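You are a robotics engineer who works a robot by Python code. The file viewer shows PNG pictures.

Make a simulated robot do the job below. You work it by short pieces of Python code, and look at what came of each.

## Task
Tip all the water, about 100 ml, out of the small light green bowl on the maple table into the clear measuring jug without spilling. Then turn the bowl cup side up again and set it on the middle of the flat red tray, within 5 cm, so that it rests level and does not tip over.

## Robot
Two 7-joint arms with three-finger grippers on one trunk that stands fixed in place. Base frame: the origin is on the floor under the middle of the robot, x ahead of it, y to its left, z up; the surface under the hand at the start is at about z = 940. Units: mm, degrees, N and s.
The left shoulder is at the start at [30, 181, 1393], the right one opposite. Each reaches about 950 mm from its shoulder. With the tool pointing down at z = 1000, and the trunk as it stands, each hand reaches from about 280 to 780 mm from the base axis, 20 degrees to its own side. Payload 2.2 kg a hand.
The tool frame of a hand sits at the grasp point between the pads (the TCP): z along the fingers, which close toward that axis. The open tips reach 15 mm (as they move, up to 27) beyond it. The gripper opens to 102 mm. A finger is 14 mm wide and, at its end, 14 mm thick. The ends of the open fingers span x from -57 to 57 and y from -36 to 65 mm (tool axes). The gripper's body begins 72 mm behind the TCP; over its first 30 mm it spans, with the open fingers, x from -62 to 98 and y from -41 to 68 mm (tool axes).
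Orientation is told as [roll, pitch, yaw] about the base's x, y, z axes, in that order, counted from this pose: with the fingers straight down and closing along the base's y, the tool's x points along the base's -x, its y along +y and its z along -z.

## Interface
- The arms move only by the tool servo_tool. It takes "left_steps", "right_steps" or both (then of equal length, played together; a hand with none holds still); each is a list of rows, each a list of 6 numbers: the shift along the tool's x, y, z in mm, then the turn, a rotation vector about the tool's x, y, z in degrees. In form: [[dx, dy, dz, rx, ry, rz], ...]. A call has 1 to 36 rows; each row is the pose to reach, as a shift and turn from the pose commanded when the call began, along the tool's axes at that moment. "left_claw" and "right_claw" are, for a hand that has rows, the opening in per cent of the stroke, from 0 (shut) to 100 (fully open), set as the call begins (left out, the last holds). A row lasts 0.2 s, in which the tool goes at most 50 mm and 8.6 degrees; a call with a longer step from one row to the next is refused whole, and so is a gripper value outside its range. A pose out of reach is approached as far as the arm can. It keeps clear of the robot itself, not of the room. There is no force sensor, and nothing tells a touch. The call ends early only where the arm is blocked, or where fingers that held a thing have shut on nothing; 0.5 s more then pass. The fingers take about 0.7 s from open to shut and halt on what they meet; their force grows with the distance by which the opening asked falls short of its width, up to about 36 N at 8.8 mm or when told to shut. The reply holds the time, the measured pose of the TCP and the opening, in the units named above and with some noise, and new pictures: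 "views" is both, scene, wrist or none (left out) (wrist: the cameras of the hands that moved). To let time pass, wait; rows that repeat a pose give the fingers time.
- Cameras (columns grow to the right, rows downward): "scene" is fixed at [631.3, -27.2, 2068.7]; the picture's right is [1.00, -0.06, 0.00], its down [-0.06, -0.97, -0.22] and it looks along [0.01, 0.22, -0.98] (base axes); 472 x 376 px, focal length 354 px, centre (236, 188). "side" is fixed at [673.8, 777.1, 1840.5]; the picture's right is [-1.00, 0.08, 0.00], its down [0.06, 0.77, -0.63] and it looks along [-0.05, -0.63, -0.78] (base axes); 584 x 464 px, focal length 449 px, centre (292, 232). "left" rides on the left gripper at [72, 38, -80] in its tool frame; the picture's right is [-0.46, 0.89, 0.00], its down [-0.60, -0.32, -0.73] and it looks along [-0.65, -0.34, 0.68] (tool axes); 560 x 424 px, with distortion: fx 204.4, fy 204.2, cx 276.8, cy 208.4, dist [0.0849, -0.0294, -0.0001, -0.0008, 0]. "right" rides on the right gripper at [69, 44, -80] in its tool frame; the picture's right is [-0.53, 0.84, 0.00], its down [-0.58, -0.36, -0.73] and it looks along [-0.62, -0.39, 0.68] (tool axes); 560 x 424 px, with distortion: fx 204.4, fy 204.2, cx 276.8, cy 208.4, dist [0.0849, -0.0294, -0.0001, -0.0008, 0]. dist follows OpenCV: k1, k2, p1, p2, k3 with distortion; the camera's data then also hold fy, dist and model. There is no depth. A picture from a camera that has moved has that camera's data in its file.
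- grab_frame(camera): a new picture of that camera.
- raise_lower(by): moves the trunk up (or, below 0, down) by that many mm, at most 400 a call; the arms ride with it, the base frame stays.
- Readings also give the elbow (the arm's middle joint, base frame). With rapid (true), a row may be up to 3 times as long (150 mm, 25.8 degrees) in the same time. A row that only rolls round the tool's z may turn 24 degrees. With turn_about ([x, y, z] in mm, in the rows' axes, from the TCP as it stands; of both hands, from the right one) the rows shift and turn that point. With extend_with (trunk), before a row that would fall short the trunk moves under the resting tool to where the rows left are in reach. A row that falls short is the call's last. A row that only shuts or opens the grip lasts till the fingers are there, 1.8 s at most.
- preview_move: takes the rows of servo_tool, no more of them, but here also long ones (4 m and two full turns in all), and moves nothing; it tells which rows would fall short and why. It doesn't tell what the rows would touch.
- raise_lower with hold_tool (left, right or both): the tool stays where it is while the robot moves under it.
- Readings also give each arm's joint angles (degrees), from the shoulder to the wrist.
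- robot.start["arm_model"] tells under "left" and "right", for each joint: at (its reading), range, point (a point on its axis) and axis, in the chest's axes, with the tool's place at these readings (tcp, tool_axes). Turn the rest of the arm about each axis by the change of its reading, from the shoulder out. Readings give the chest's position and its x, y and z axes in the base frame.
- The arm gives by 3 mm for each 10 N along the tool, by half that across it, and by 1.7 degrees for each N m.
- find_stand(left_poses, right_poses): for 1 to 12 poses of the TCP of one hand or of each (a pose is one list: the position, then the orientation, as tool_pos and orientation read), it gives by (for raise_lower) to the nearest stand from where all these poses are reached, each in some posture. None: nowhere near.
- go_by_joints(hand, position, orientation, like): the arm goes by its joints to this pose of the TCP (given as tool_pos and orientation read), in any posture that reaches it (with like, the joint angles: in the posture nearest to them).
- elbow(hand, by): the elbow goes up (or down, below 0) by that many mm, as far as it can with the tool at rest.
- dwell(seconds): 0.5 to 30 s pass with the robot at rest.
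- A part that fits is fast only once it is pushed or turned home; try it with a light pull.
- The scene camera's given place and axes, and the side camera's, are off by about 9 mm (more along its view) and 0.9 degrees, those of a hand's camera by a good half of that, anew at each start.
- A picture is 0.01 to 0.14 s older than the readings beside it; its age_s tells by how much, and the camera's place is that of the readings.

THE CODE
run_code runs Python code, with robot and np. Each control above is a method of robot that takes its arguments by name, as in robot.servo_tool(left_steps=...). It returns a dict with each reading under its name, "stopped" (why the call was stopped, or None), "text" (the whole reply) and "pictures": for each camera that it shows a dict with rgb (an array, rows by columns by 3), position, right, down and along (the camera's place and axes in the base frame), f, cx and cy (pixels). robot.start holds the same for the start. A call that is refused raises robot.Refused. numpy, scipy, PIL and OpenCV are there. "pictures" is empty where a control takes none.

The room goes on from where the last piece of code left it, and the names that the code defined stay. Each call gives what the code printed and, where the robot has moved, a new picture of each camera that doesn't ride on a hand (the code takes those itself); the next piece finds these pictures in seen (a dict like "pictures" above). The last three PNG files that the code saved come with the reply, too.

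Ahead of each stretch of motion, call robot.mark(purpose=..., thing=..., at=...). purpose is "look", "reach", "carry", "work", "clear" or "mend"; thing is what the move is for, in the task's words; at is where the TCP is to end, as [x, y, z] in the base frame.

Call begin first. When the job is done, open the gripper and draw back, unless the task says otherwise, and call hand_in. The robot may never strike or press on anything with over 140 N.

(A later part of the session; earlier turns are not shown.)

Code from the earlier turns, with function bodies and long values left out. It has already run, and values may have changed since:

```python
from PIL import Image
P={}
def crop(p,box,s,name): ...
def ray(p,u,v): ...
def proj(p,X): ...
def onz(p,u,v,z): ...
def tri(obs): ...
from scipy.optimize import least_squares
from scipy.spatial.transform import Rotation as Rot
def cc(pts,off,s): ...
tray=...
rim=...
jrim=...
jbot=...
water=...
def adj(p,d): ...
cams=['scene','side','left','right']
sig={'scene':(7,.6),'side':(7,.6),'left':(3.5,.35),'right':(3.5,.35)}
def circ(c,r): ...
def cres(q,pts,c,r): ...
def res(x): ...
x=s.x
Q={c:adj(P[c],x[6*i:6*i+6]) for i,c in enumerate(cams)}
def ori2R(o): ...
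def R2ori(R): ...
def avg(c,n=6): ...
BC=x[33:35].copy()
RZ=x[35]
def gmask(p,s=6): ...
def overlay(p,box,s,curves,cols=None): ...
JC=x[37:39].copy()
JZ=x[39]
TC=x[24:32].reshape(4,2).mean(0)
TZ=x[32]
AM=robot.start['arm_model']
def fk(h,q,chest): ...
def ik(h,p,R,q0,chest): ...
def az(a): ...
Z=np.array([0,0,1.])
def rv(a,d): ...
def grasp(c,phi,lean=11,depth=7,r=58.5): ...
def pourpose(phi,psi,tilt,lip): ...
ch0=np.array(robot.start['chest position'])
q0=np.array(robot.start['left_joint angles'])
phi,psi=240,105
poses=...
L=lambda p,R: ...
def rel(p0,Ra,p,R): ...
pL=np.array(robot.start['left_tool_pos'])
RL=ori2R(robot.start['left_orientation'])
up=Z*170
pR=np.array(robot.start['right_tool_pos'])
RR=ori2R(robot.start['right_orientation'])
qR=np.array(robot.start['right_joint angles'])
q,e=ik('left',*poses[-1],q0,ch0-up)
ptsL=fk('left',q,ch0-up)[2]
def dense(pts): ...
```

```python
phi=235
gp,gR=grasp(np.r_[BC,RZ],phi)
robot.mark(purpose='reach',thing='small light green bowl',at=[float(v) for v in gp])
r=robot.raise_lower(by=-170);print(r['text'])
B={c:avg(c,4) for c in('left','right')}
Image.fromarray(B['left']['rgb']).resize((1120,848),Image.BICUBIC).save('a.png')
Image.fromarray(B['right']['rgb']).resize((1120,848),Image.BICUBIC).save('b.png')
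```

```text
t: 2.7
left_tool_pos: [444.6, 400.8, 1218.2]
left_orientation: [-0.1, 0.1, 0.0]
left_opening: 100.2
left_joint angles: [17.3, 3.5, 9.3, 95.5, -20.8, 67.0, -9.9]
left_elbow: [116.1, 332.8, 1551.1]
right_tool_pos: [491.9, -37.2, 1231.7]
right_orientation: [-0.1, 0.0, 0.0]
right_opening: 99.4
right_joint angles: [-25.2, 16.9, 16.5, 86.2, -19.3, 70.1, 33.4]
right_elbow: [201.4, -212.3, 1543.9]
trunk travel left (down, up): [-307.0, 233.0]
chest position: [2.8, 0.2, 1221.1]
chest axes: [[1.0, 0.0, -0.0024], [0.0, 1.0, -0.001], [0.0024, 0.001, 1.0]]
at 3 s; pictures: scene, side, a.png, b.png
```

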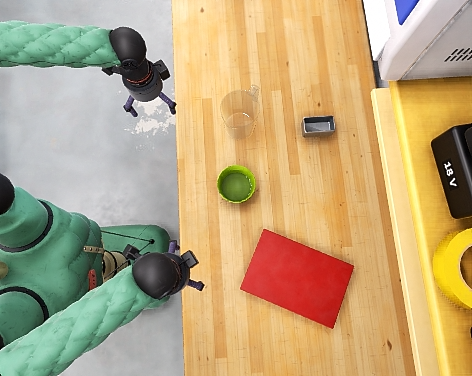

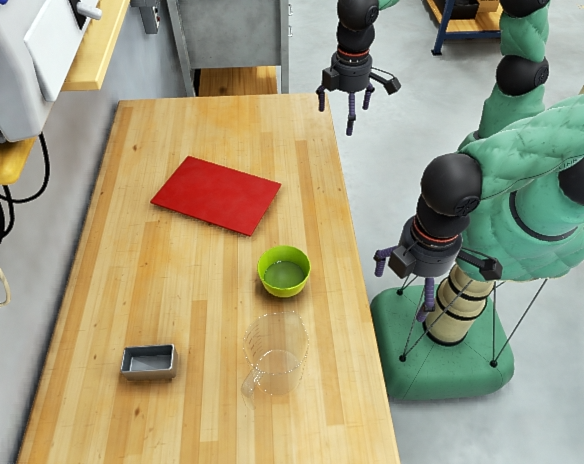

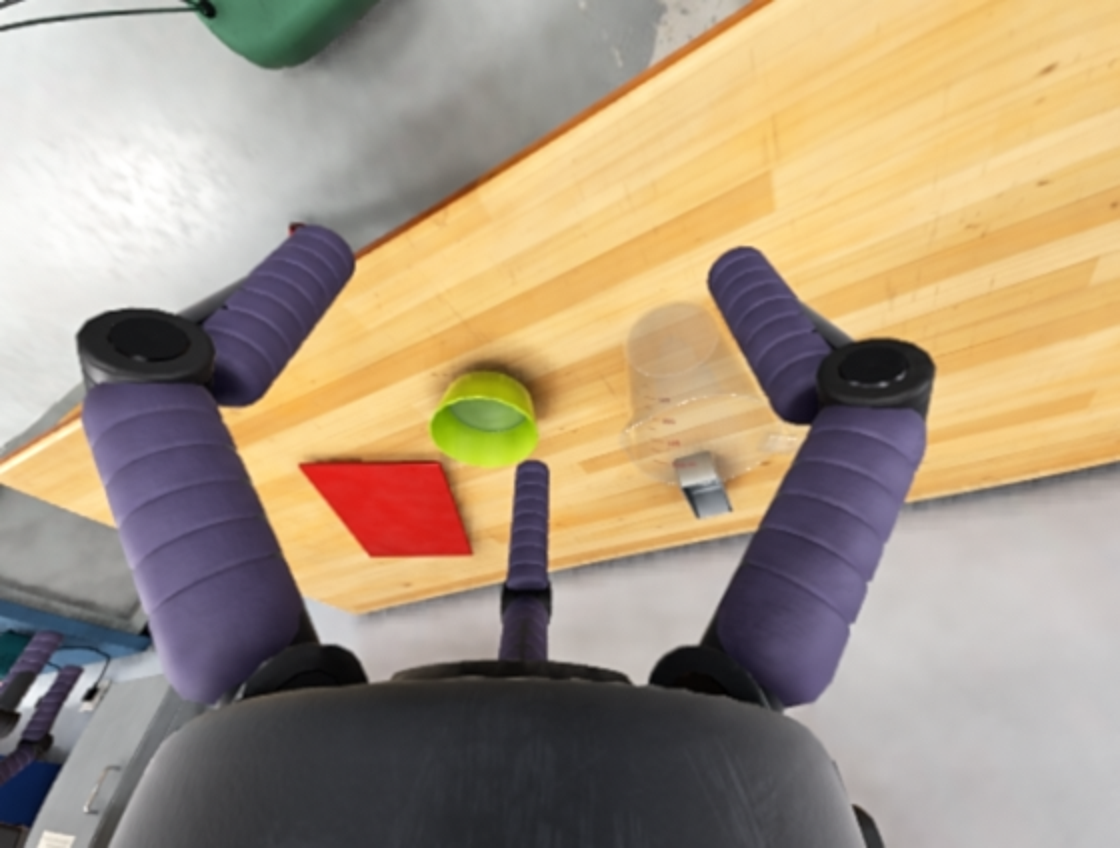

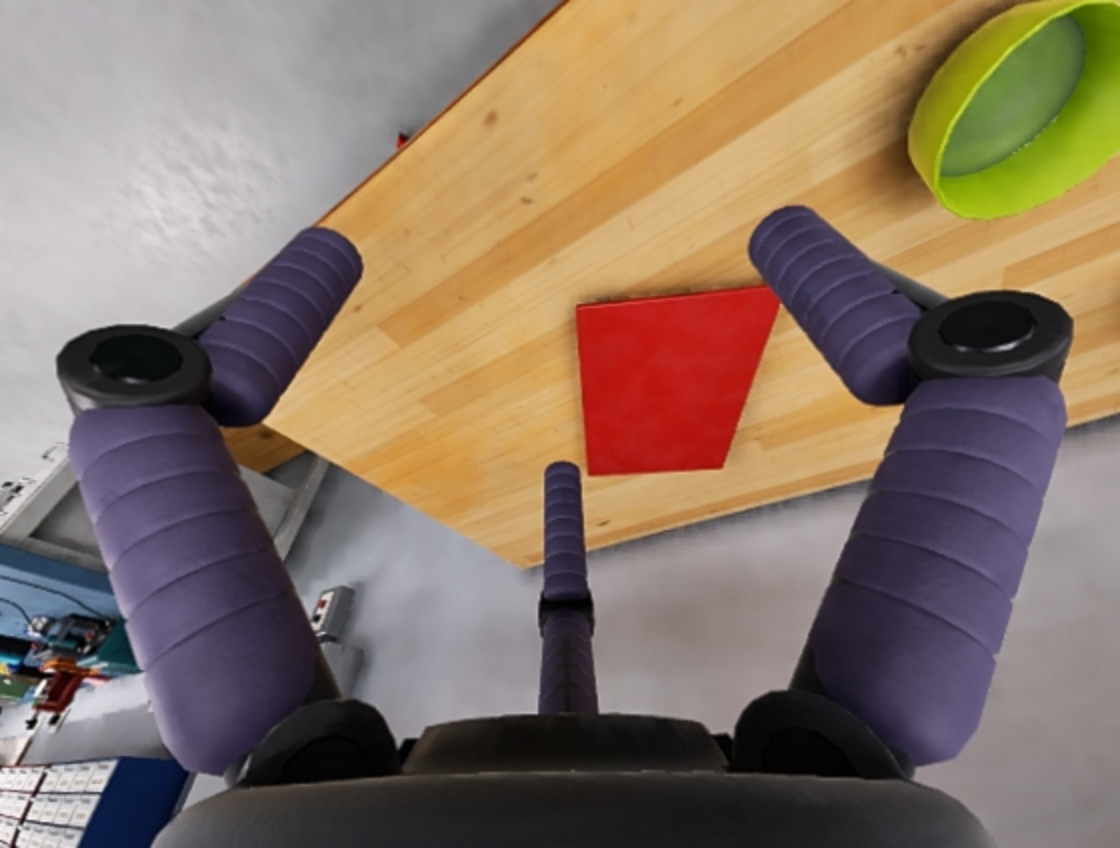

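```python
QB={c:adj(B[c],x[6*cams.index(c):6*cams.index(c)+6]) for c in B}
prof=[(0,59.2),(-22,55.3),(-44.7,50.3),(-58,45),(-67,34)]
cv=[circ(np.r_[BC,RZ+h],r) for h,r in prof]
Image.fromarray(np.hstack([overlay(QB['left'],(208,175,278,240),10,cv),overlay(QB['left'],(208,175,278,240),10,[])])).save('a.png')
Image.fromarray(np.hstack([overlay(QB['right'],(445,0,560,115),6,cv),overlay(QB['right'],(445,0,560,115),6,[])])).save('b.png')
jv=[circ(np.r_[JC,JZ],58.7),circ(np.r_[JC,x[41]],x[42])]
Image.fromarray(np.hstack([overlay(QB['left'],(300,140,410,260),6,jv),overlay(QB['left'],(300,140,410,260),6,[])])).save('c.png')
```

```text
at 3 s; pictures: a.png, b.png, c.png
```

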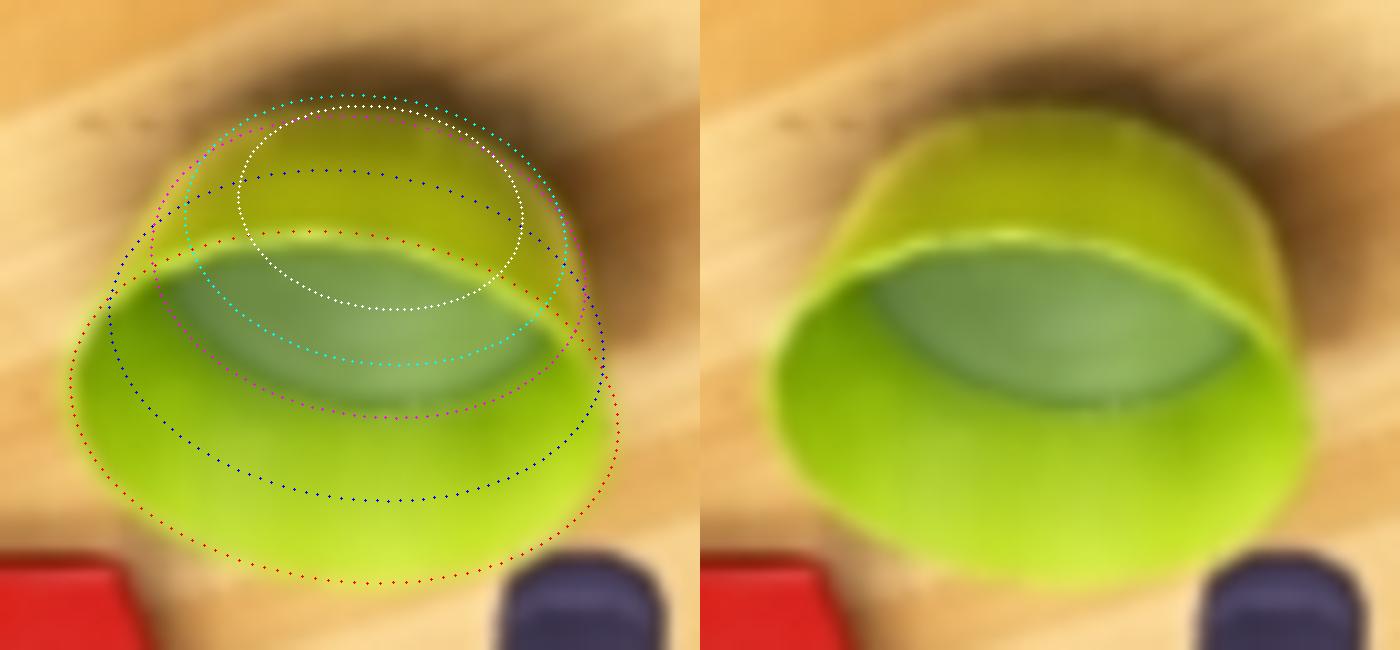

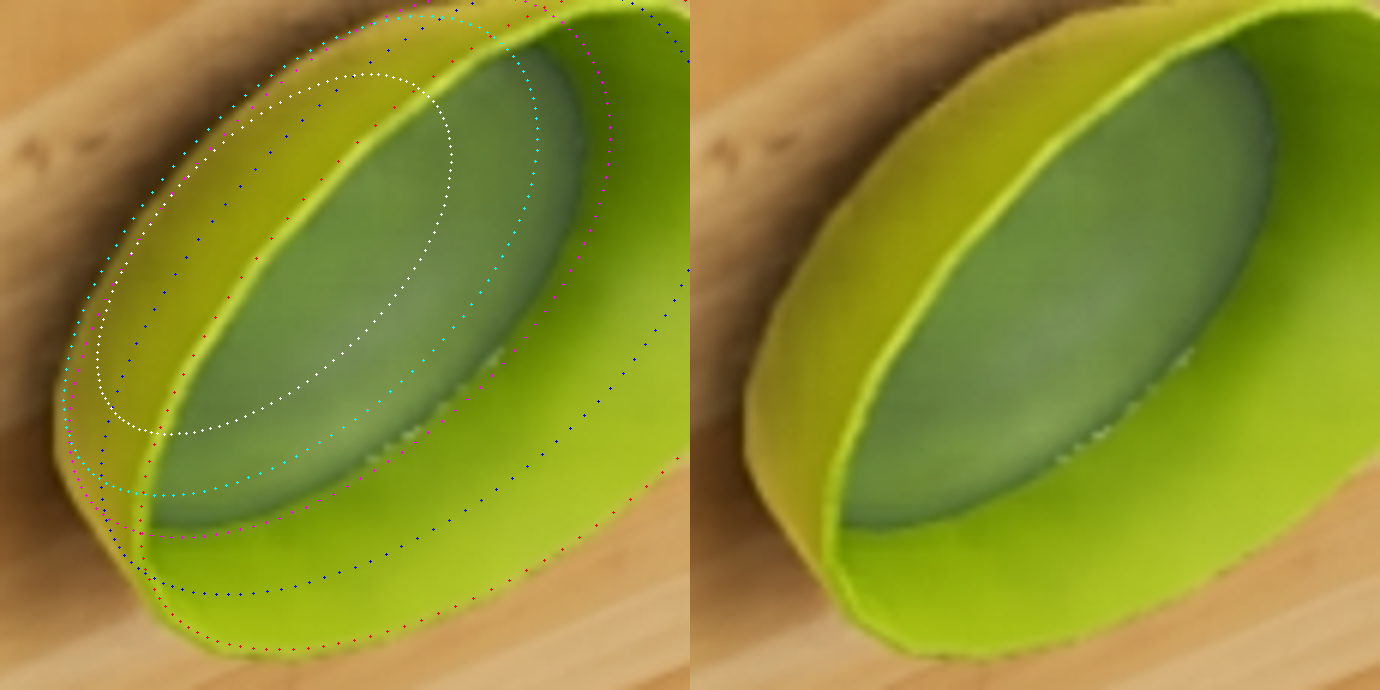

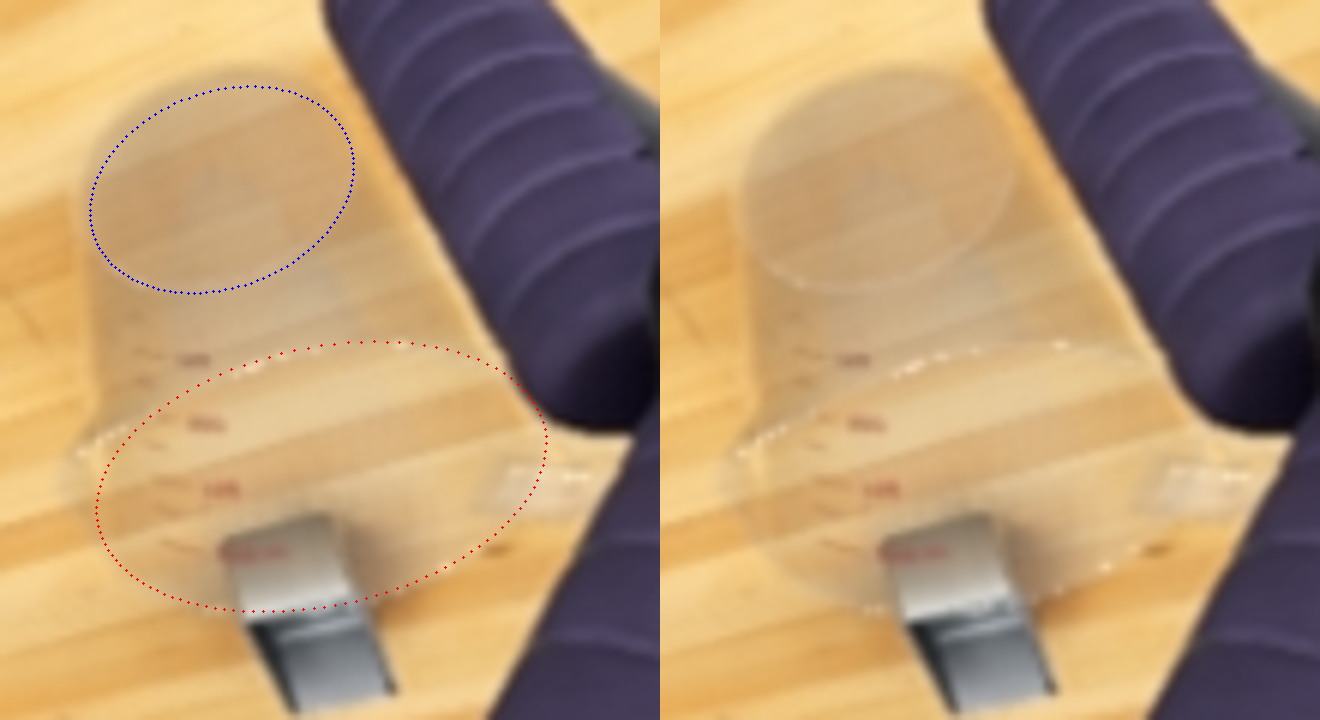

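```python
CMD={h:(np.array(r[h+'_tool_pos']),ori2R(r[h+'_orientation'])) for h in('left','right')}
def ease(n):
    t=np.arange(1,n+1)/n;return t*t*(3-2*t)
def slerp(Ra,Rb,s): return Ra@Rot.from_rotvec(Rot.from_matrix(Ra.T@Rb).as_rotvec()*s).as_matrix()
def bez(pts,s):
    pts=[np.array(p,float) for p in pts]
    while len(pts)>1: pts=[a+(b-a)*s for a,b in zip(pts[:-1],pts[1:])]
    return pts[0]
def path(h,p,R,n,via=()):
    p0,Ra=CMD[h];return [(bez([p0,*via,p],s),slerp(Ra,R,s)) for s in ease(n)]
def play(left=None,right=None,preview=False,**k):
    a={h+'_steps':[rel(*CMD[h],*q) for q in w] for h,w in(('left',left),('right',right)) if w}
    if preview: return robot.preview_move(**a)['text']
    r=robot.servo_tool(**a,**k)
    for h,w in(('left',left),('right',right)):
        if w:
            m=(np.array(r[h+'_tool_pos']),ori2R(r[h+'_orientation']))
            CMD[h]=w[-1] if not r['stopped'] else m
            print(h,'cmd',w[-1][0].round(1),R2ori(w[-1][1]).round(1))
    print(r['stopped']);print(r['text']);return r
gp,gR=grasp(np.r_[BC,RZ],phi,lean=10.5)
pre=gp-gR[:,2]*58
wl=path('left',pre,gR,16,via=[pre-gR[:,2]*90])
wr=path('right',CMD['right'][0]+[-30,-180,0],CMD['right'][1],16)
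t=play(wl,wr,preview=True);print(t)
if 'every row' in t:
    r=play(wl,wr,left_claw=45)
    C1=avg('left',4);Image.fromarray(C1['rgb']).resize((1120,848),Image.BICUBIC).save('a.png')
    Image.fromarray(overlay(C1,(0,0,560,424),2,cv+jv)).save('b.png')
```

```text
every row is in reach
left cmd [ 601.9  159.  1059.3] [-5.3 -9.1 85.4]
right cmd [ 461.9 -217.2 1231.7] [-0.1  0.   0. ]
None
t: 7.1
left_tool_pos: [601.3, 157.8, 1060.1]
left_orientation: [-5.4, -9.0, 85.2]
left_opening: 43.5
left_joint angles: [-8.0, 29.2, 24.4, 78.0, -37.9, 52.3, 116.4]
left_elbow: [292.9, 230.9, 1463.6]
right_tool_pos: [462.2, -217.3, 1230.4]
right_orientation: [-0.1, 0.1, 0.0]
right_opening: 99.4
right_joint angles: [-6.5, 2.3, 16.2, 97.1, -21.6, 68.2, 15.3]
right_elbow: [132.2, -292.0, 1558.3]
left joints allow a turn about the tool's z of: [290.0, -60.0]
right joints allow a turn about the tool's z of: [150.0, -180.0]
trunk travel left (down, up): [-307.0, 233.0]
chest position: [3.8, 0.0, 1220.2]
chest axes: [[1.0, 0.0, -0.003], [0.0, 1.0, 0.0003], [0.003, -0.0003, 1.0]]
at 7 s; pictures: scene, side, a.png, b.png
```

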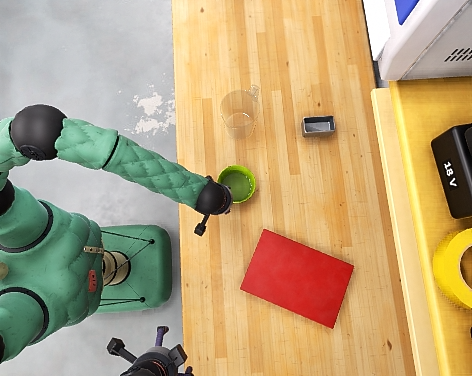

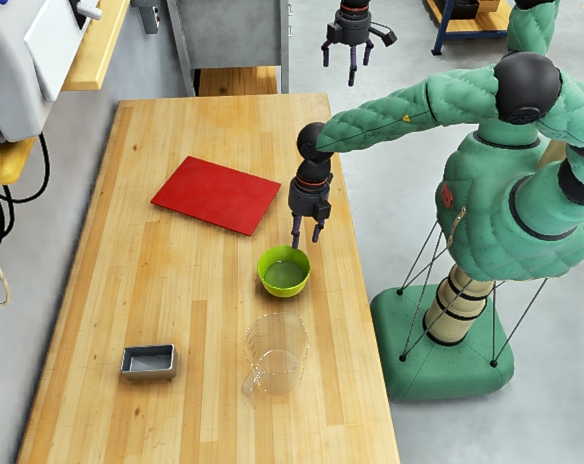

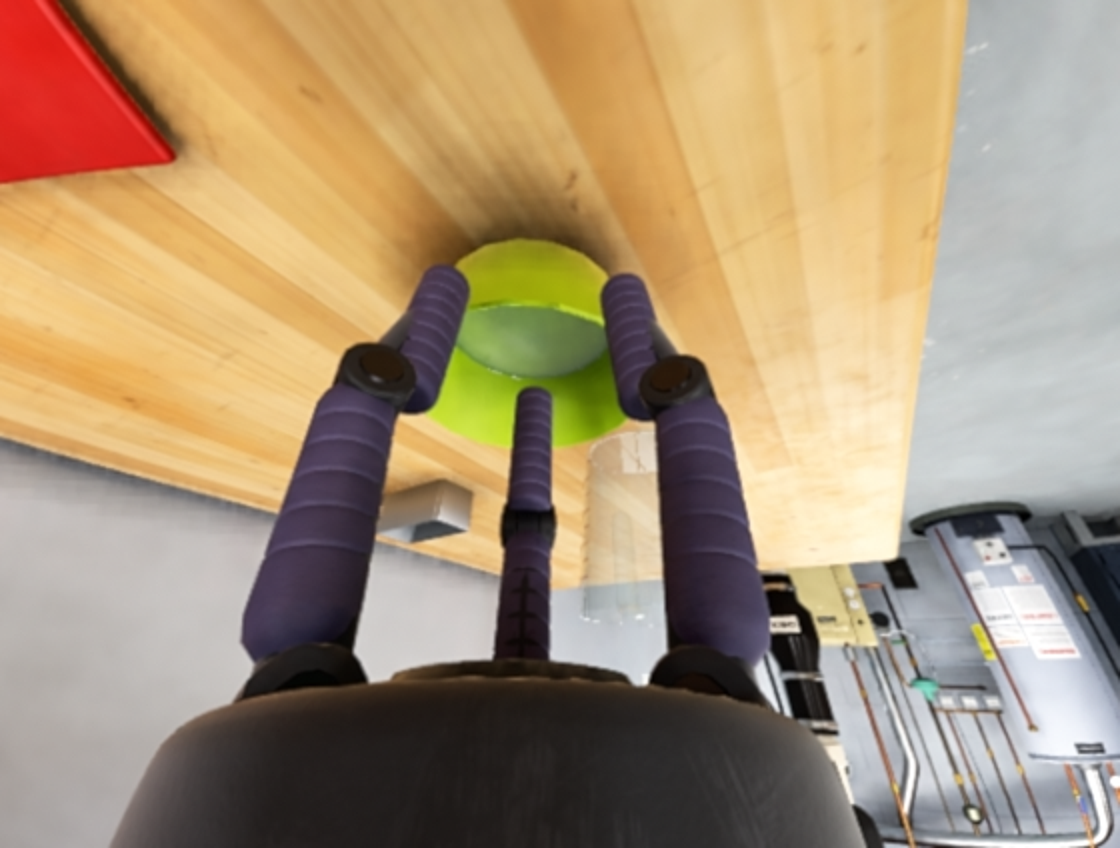

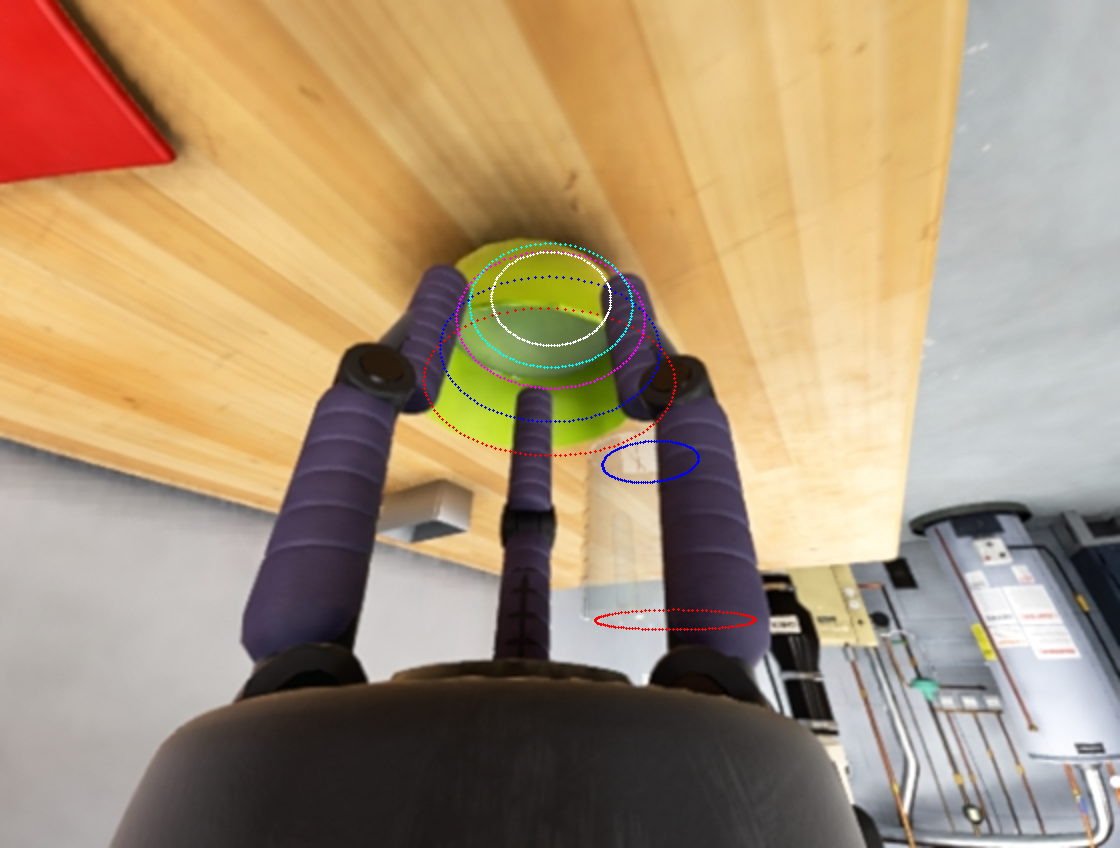

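```python
S1={c:avg(c,4) for c in('scene','side')}
m1=(np.array(r['left_tool_pos']),ori2R(r['left_orientation']))
def fingers(pose,d,ztip):
    p,R=pose;out=[]
    for a in(-30,90,210):
        c=az(a)*(d+7)
        out.append(p+np.linspace(c+Z*(ztip-40),c+Z*ztip,21)@R.T)
        out.append(p+circ(c+Z*ztip,7)[::24]@R.T)
    return out
crop(C1,(180,110,360,240),7,'a.png')
Image.fromarray(overlay(C1,(180,110,360,280),6,fingers(m1,22.2,25.5))).save('b.png')
qs=dict(Q['side']);qs['rgb']=S1['side']['rgb']
Image.fromarray(np.hstack([overlay(qs,(250,200,335,305),8,fingers(m1,22.2,25.5)),overlay(qs,(250,200,335,305),8,[])])).save('c.png')
```

```text
at 7 s; pictures: a.png, b.png, c.png
```

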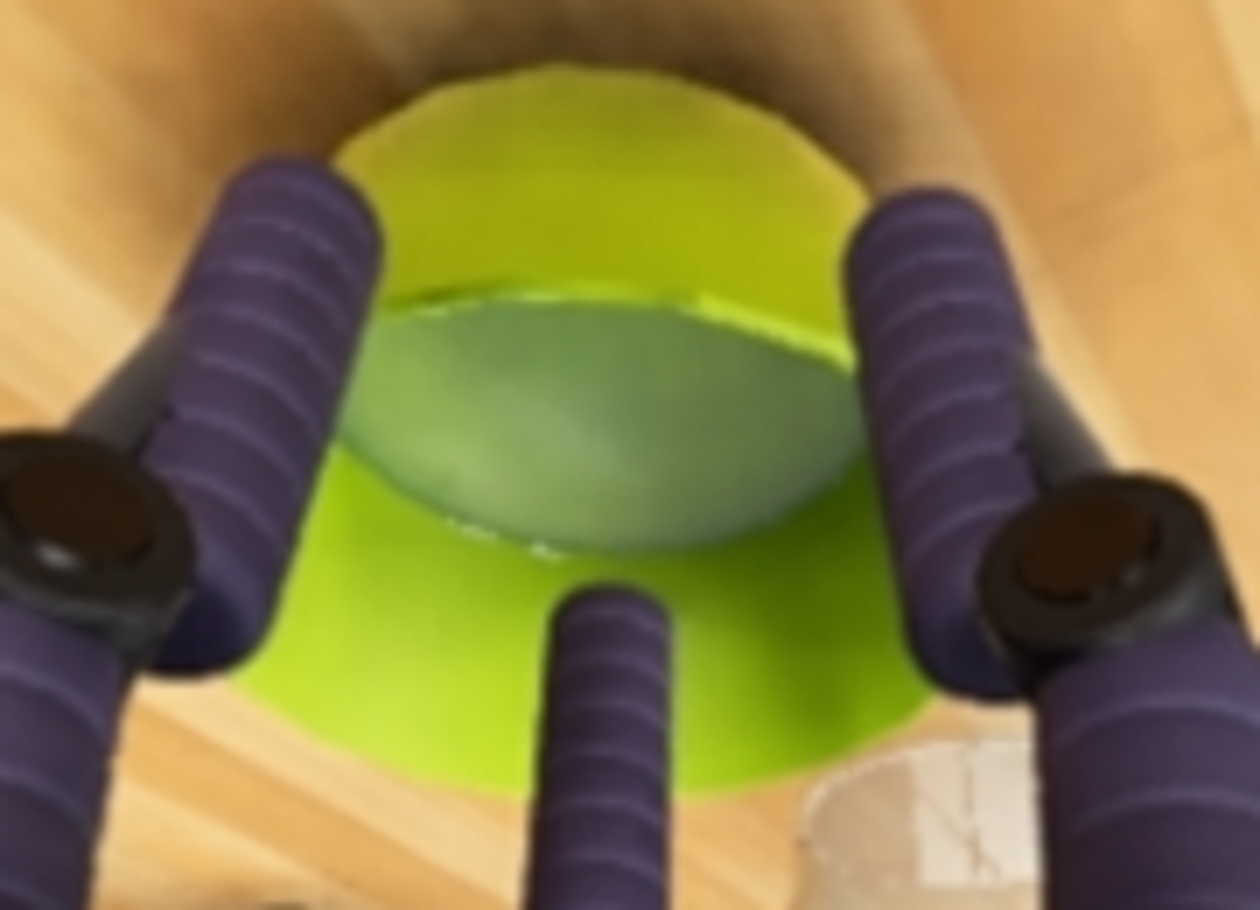

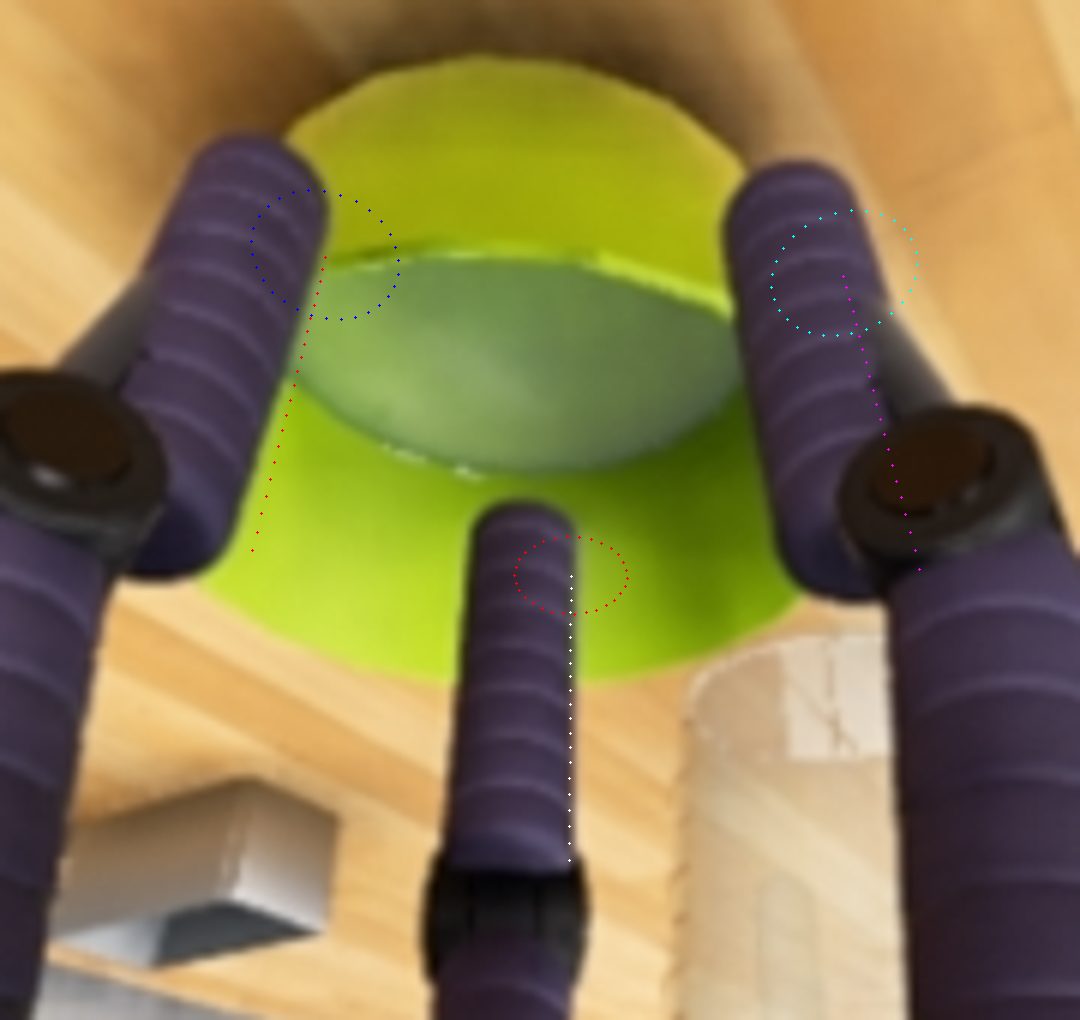

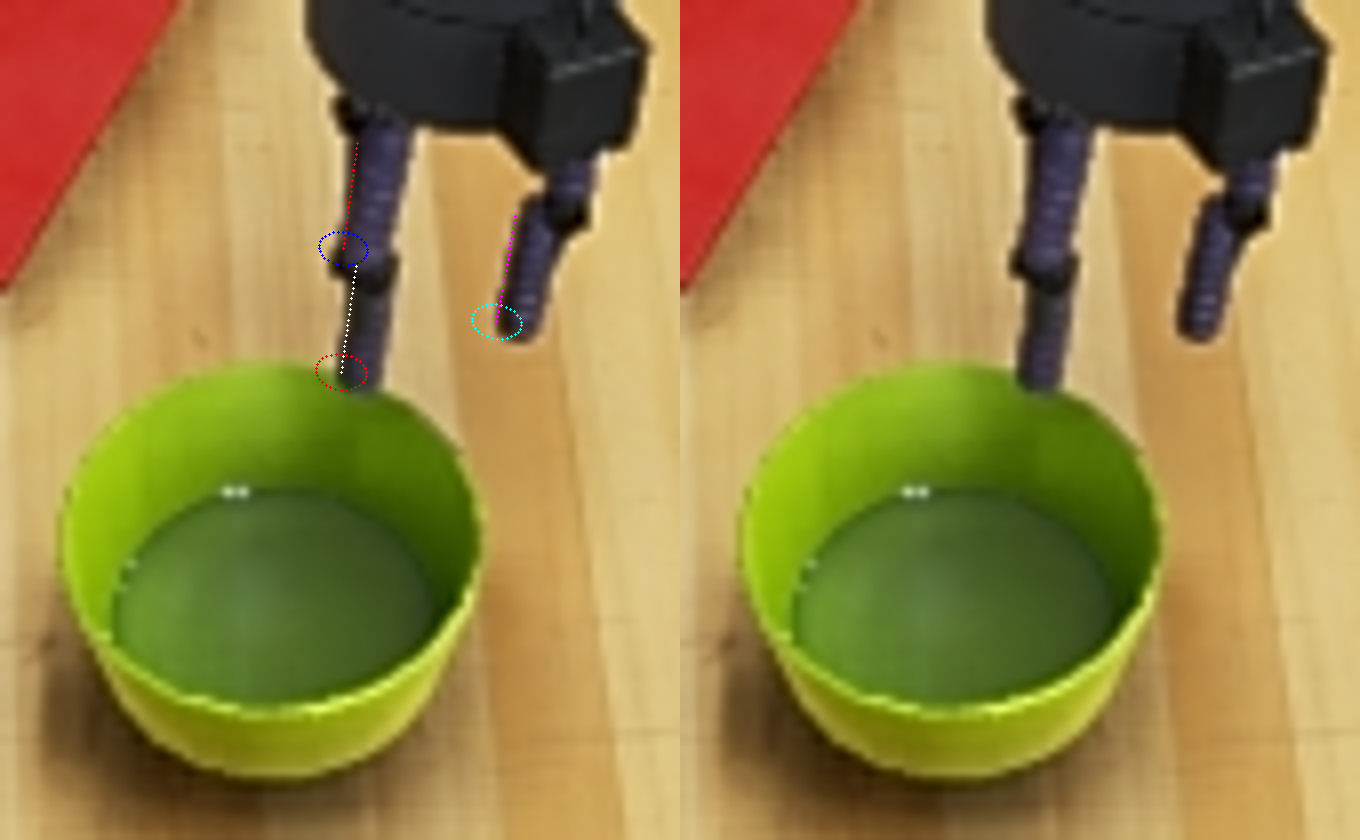

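```python
def adjc(p,d):
    M=np.c_[p['right'],p['down'],p['along']]
    return adj(p,np.r_[M@d[:3],M@d[3:]])
mS=(pL,RL);mSR=(pR,RR)
mB=(np.array([444.6,400.8,1218.2]),RL)
V={'scene':('scene',P['scene']),'side':('side',P['side']),'left':('left',P['left']),'right':('right',P['right']),'Bl':('left',B['left']),'Br':('right',B['right']),'C1':('left',C1)}
trayo={k:dict(enumerate(v)) for k,v in tray.items()}
trayo['Bl']=dict(enumerate(cc([(441,462),(473,555),(370,557),(299,465)],(0,0),2)))
trayo['Br']=dict(zip((1,2,3),cc([(723,469),(588,476),(576,308)],(0,0),2)))
trayo['C1']={0:np.array([175,162])/2}
rim['Bl']=cc([(66,380),(310,228),(620,430),(380,588),(170,252),(480,278),(160,520),(560,535)],(208,175),10)
rim['Br']=cc([(133,520),(178,365),(255,255),(362,143),(475,50),(590,2),(160,620),(280,660),(450,622),(620,522)],(445,0),6)
rim['C1']=cc([(400,298),(520,281),(690,290),(840,345),(240,690),(350,755),(500,797),(700,797),(820,762),(925,708)],(180,110),7)
water['C1']=cc([(350,455),(470,530),(545,549),(680,553),(780,520),(855,460)],(180,110),7)
water['Bl']=cc([(180,295),(270,380),(410,408),(540,350)],(208,175),10)
water['Br']=cc([(180,530),(375,458),(410,433),(495,358),(587,150)],(445,0),6)
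jrim['Bl']=cc([(252,366),(402,345),(445,567),(215,610),(300,351)],(300,140),6)
jbot['Bl']=cc([(190,290),(300,250),(356,170)],(300,140),6)
# finger silhouette edge points (view, pose, d, azimuth, pts)
edges=[('C1',m1,22.2,-30,cc([(372,305),(335,430),(280,600),(200,245),(178,295)],(180,110),7)),
('C1',m1,22.2,90,cc([(848,320),(872,460),(900,605),(1012,270),(1028,325)],(180,110),7)),
('C1',m1,22.2,210,cc([(545,660),(527,890),(675,660),(672,890)],(180,110),7)),
('left',mS,51,-30,cc([(335,120),(285,188),(270,77)],(0,90),2)),
('left',mS,51,90,cc([(722,137),(765,215),(785,103)],(0,90),2)),
('left',mS,51,210,cc([(514,310),(508,390),(549,310),(548,390)],(0,90),2))]
tips=[('C1',m1,22.2,-30,cc((300,232),(180,110),7)),('C1',m1,22.2,90,cc((923,262),(180,110),7)),('C1',m1,22.2,210,cc((612,632),(180,110),7)),
('left',mS,51,-30,cc((322,76),(0,90),2)),('left',mS,51,90,cc((738,92),(0,90),2)),('left',mS,51,210,cc((532,293),(0,90),2)),
('side',m1,22.2,210,cc((360,371),(250,200),8)),('side',m1,22.2,90,cc((518,322),(250,200),8)),
('side',mS,51,210,cc((387,828),(300,0),4)),('side',mS,51,90,cc((600,1024),(300,0),4)),
('side',mSR,51,210,cc((103,152),(300,0),4)),('side',mSR,51,90,cc((233,245),(300,0),4)),('side',mSR,51,-30,cc((306,146),(300,0),4)),
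('scene',mS,51,210,cc((770,555),(50,0),7)),('scene',mS,51,-30,cc((445,575),(50,0),7))]
def cam(k,y): c,p=V[k];i=cams.index(c);return adjc(p,y[6*i:6*i+6])
def res2(y,show=False):
    G={};T=np.c_[y[24:32].reshape(4,2),np.full(4,y[32])];q={k:cam(k,y) for k in V}
    for i,c in enumerate(cams): G['prior'+c]=np.r_[y[6*i:6*i+3]/sig[c][0],y[6*i+3:6*i+6]/sig[c][1]]
    for k in V:
        if k in trayo:G['tray'+k]=np.concatenate([proj(q[k],T[i])[0]-uv for i,uv in trayo[k].items()])/.6
        if k in rim:G['rim'+k]=np.array(cres(q[k],rim[k],y[33:36],y[36]))/.6
        if k in water:G['wat'+k]=np.array(cres(q[k],water[k],np.r_[y[33:35],y[43]],y[44]))/.7
        if k in jrim:G['jr'+k]=np.array(cres(q[k],jrim[k],y[37:40],y[40]))/.7
        if k in jbot:G['jb'+k]=np.array(cres(q[k],jbot[k],np.r_[y[37:39],y[41]],y[42]))/.7
    e=[]
    for k,(p,R),d,a,pts in edges:
        c=p+R@(az(a)*(d+7+y[47]))
        for u,v in pts:
            o,dd=ray(q[k],u,v);n=np.cross(dd,R[:,2]);e.append((abs((c-o)@n)/np.linalg.norm(n)-y[48])/.6)
    G['edge']=np.array(e);e=[]
    for k,(p,R),d,a,uv in tips:
        c=p+R@(az(a)*(d+7+y[47])+Z*(y[45] if d>40 else y[46]))
        e+=list((proj(q[k],c)[0]-uv)/(.7 if k in('side','scene') else 1.5))
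    G['tip']=np.array(e);G['p']=np.array([(y[45]-12.5)/1.5,(y[46]-23.5)/1.5,y[47]/.7,(y[48]-7)/.5])
    if show: print({k:round(float(np.sqrt(np.mean(v**2))),1) for k,v in G.items()})
    return np.concatenate(list(G.values()))
s=least_squares(res2,np.r_[np.zeros(24),x[24:],12.5,23.5,0,7],loss='soft_l1');y=s.x;res2(y,True)
sd=np.sqrt(np.diag(np.linalg.inv(s.jac.T@s.jac)))
print(y[:24].reshape(4,6));print('tray',y[24:33],sd[32]);print('rim',y[33:37],sd[33:37]);print('jug',y[37:43],sd[37:43]);print('rest',y[43:],sd[43:])
# table height from knots in the wood
print(tri([(cam('C1',y),572/2,178/2),(cam('Br',y),*cc((80,140),(445,0),6)),(cam('Bl',y),*cc((125,123),(208,175),10))]))
print(tri([(cam('C1',y),572/2,178/2),(cam('Br',y),*cc((32,156),(445,0),6)),(cam('Bl',y),*cc((88,123),(208,175),10))]))
print(tri([(cam('C1',y),310/2,94/2),(cam('side',y),*cc((299,74),(225,230),6))]))
```

```text
{'priorscene': 0.5, 'priorside': 0.6, 'priorleft': 1.1, 'priorright': 1.0, 'trayscene': 0.3, 'rimscene': 0.3, 'watscene': 0.5, 'jrscene': 0.4, 'jbscene': 0.5, 'trayside': 0.5, 'rimside': 0.3, 'watside': 0.3, 'jrside': 0.4, 'jbside': 0.6, 'trayleft': 0.4, 'rimleft': 0.4, 'watleft': 0.8, 'jrleft': 0.4, 'jbleft': 0.2, 'trayright': 0.3, 'rimright': 1.3, 'watright': 0.4, 'trayBl': 0.5, 'rimBl': 0.7, 'watBl': 0.3, 'jrBl': 0.3, 'jbBl': 0.4, 'trayBr': 0.5, 'rimBr': 1.0, 'watBr': 0.4, 'trayC1': 0.0, 'rimC1': 0.8, 'watC1': 0.4, 'edge': 1.4, 'tip': 0.6, 'p': 0.6}
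[[ 0.37 -0.35  1.54 -0.54 -0.04  0.49]
 [ 3.92 -0.88 -1.61 -0.71 -0.18 -0.4 ]
 [ 6.57  5.5  -2.04 -0.24 -0.02 -0.36]
 [ 2.19  2.41  5.68 -0.51 -0.01  0.3 ]]
tray [ 723.74   77.52  990.44  -55.81  902.19 -232.53  636.44  -99.13  952.85] 1.7042336108836287
rim [ 647.14  215.23 1010.66   59.52] [0.53 0.58 1.21 0.24]
jug [ 672.94  428.68 1083.93   58.79  945.32   46.29] [0.88 0.83 1.53 0.34 3.65 1.51]
rest [965.82  46.54  12.63  23.93   0.63   6.65] [1.46 0.59 1.14 1.17 0.31 0.19]
(array([596.81, 176.16, 940.2 ]), [np.float64(5.0), np.float64(4.0), np.float64(1.5)])
(array([593.88, 170.24, 942.44]), [np.float64(0.2), np.float64(0.8), np.float64(0.6)])
(array([664.15,  92.9 , 939.79]), [np.float64(0.3), np.float64(0.3)])
at 7 s; pictures: none, as the robot has not moved
```

```python
BC=y[33:35].copy();RZ=y[35];JC=y[37:39].copy();JZ=y[39];TC=y[24:32].reshape(4,2).mean(0);TZ=y[32];TAB=941.
def look(c,n=4): i=cams.index(c);return adjc(avg(c,n),y[6*i:6*i+6])
gp,gR=grasp(np.r_[BC,RZ],phi,lean=10.5,depth=9,r=58.5)
robot.mark(purpose='reach',thing='small light green bowl',at=[float(v) for v in gp])
off=CMD['left'][0]-m1[0];print(off)
r=play(path('left',gp+off*.7,gR,7),left_claw=32)
if not r['stopped']:
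    r=play([CMD['left']],left_claw=0)
C2=look('left');S2=look('side')
cv=[circ(np.r_[BC,RZ+h],rr+.3) for h,rr in prof[::3]]
Image.fromarray(overlay(C2,(100,80,440,340),3,cv)).save('a.png')
Image.fromarray(overlay(S2,(250,200,335,305),8,cv)).save('b.png')
```

```text
[ 0.59  1.24 -0.8 ]
left cmd [ 614.   168.2 1001.1] [-5.3 -9.1 85.4]
None
t: 9.0
left_tool_pos: [613.1, 167.6, 1003.2]
left_orientation: [-5.3, -9.0, 85.2]
left_opening: 30.9
left_joint angles: [-4.8, 34.6, 26.2, 74.9, -40.7, 47.8, 117.4]
left_elbow: [315.6, 229.9, 1432.7]
right_tool_pos: [462.3, -217.3, 1230.4]
right_orientation: [-0.1, 0.1, 0.0]
right_opening: 99.4
right_joint angles: [-6.5, 2.3, 16.2, 97.1, -21.6, 68.2, 15.3]
right_elbow: [132.2, -292.0, 1558.3]
left joints allow a turn about the tool's z of: [290.0, -60.0]
trunk travel left (down, up): [-307.0, 233.0]
chest position: [4.1, 0.0, 1220.2]
chest axes: [[1.0, 0.0, -0.0032], [0.0, 1.0, 0.0003], [0.0032, -0.0003, 1.0]]
left cmd [ 614.   168.2 1001.1] [-5.3 -9.1 85.4]
None
t: 10.0
left_tool_pos: [613.4, 167.3, 1003.6]
left_orientation: [-5.5, -9.0, 85.3]
left_opening: 4.7
left_joint angles: [-4.9, 34.5, 26.2, 74.9, -40.8, 47.9, 117.5]
left_elbow: [315.6, 229.9, 1432.7]
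right_tool_pos: [462.3, -217.3, 1230.3]
right_orientation: [-0.1, 0.1, 0.0]
right_opening: 99.4
right_joint angles: [-6.5, 2.3, 16.2, 97.1, -21.6, 68.2, 15.3]
right_elbow: [132.2, -292.0, 1558.3]
left joints allow a turn about the tool's z of: [290.0, -60.0]
trunk travel left (down, up): [-307.0, 233.0]
chest position: [4.0, 0.0, 1220.2]
chest axes: [[1.0, 0.0, -0.0031], [0.0, 1.0, 0.0003], [0.0031, -0.0003, 1.0]]
at 11 s; pictures: scene, side, a.png, b.png
```

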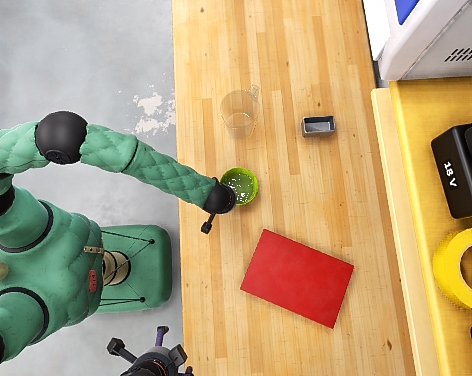

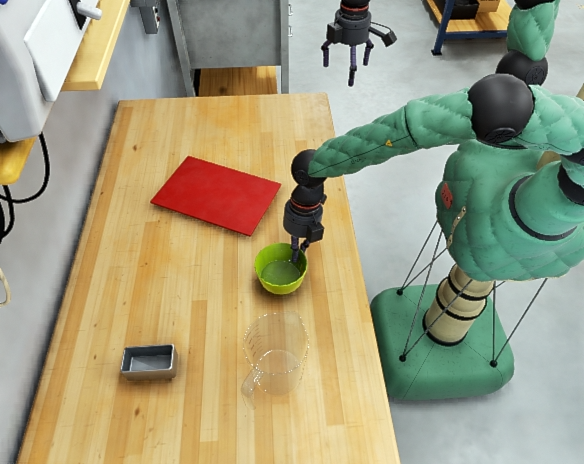

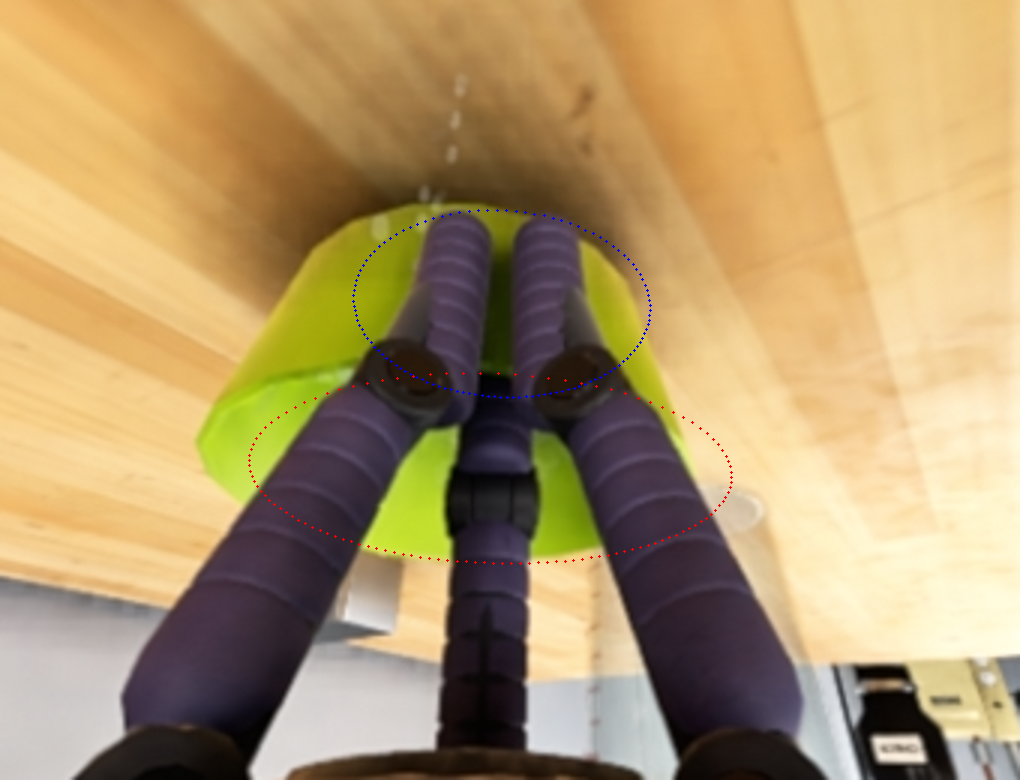

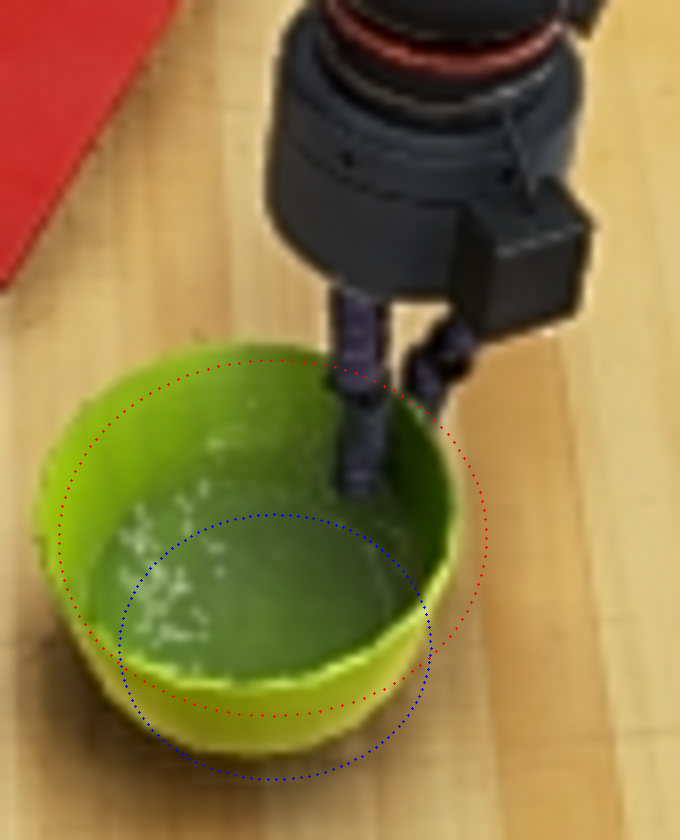

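```python
C2=look('left');S2=look('side');N2=look('scene');R2=look('right')
r=robot.grab_frame(camera='left');print(r['t'],r['left_tool_pos'],r['left_orientation'],r['left_opening'])
Image.fromarray(overlay(C2,(100,0,440,340),3,[])).save('a.png')
Image.fromarray(np.hstack([overlay(S2,(235,215,335,315),8,[]),overlay(N2,(210,160,270,210),16,[])[:,:900]])).save('b.png')
Image.fromarray(overlay(R2,(0,0,560,424),2,[])).save('c.png')
```

```text
Traceback (most recent call last):
  File "code15", line 3, in <module>
    r=robot.grab_frame(camera='left');print(r['t'],r['left_tool_pos'],r['left_orientation'],r['left_opening'])
                                            ~^^^^^
KeyError: 't'
at 15 s; pictures: none, as the robot has not moved
```

```python
Image.fromarray(overlay(C2,(100,0,440,340),3,[])).save('a.png')
Image.fromarray(np.hstack([overlay(S2,(235,215,335,315),8,[]),overlay(N2,(215,160,265,210),16,[])])).save('b.png')
Image.fromarray(overlay(R2,(0,0,560,424),2,[])).save('c.png')
```

```text
at 15 s; pictures: a.png, b.png, c.png
```

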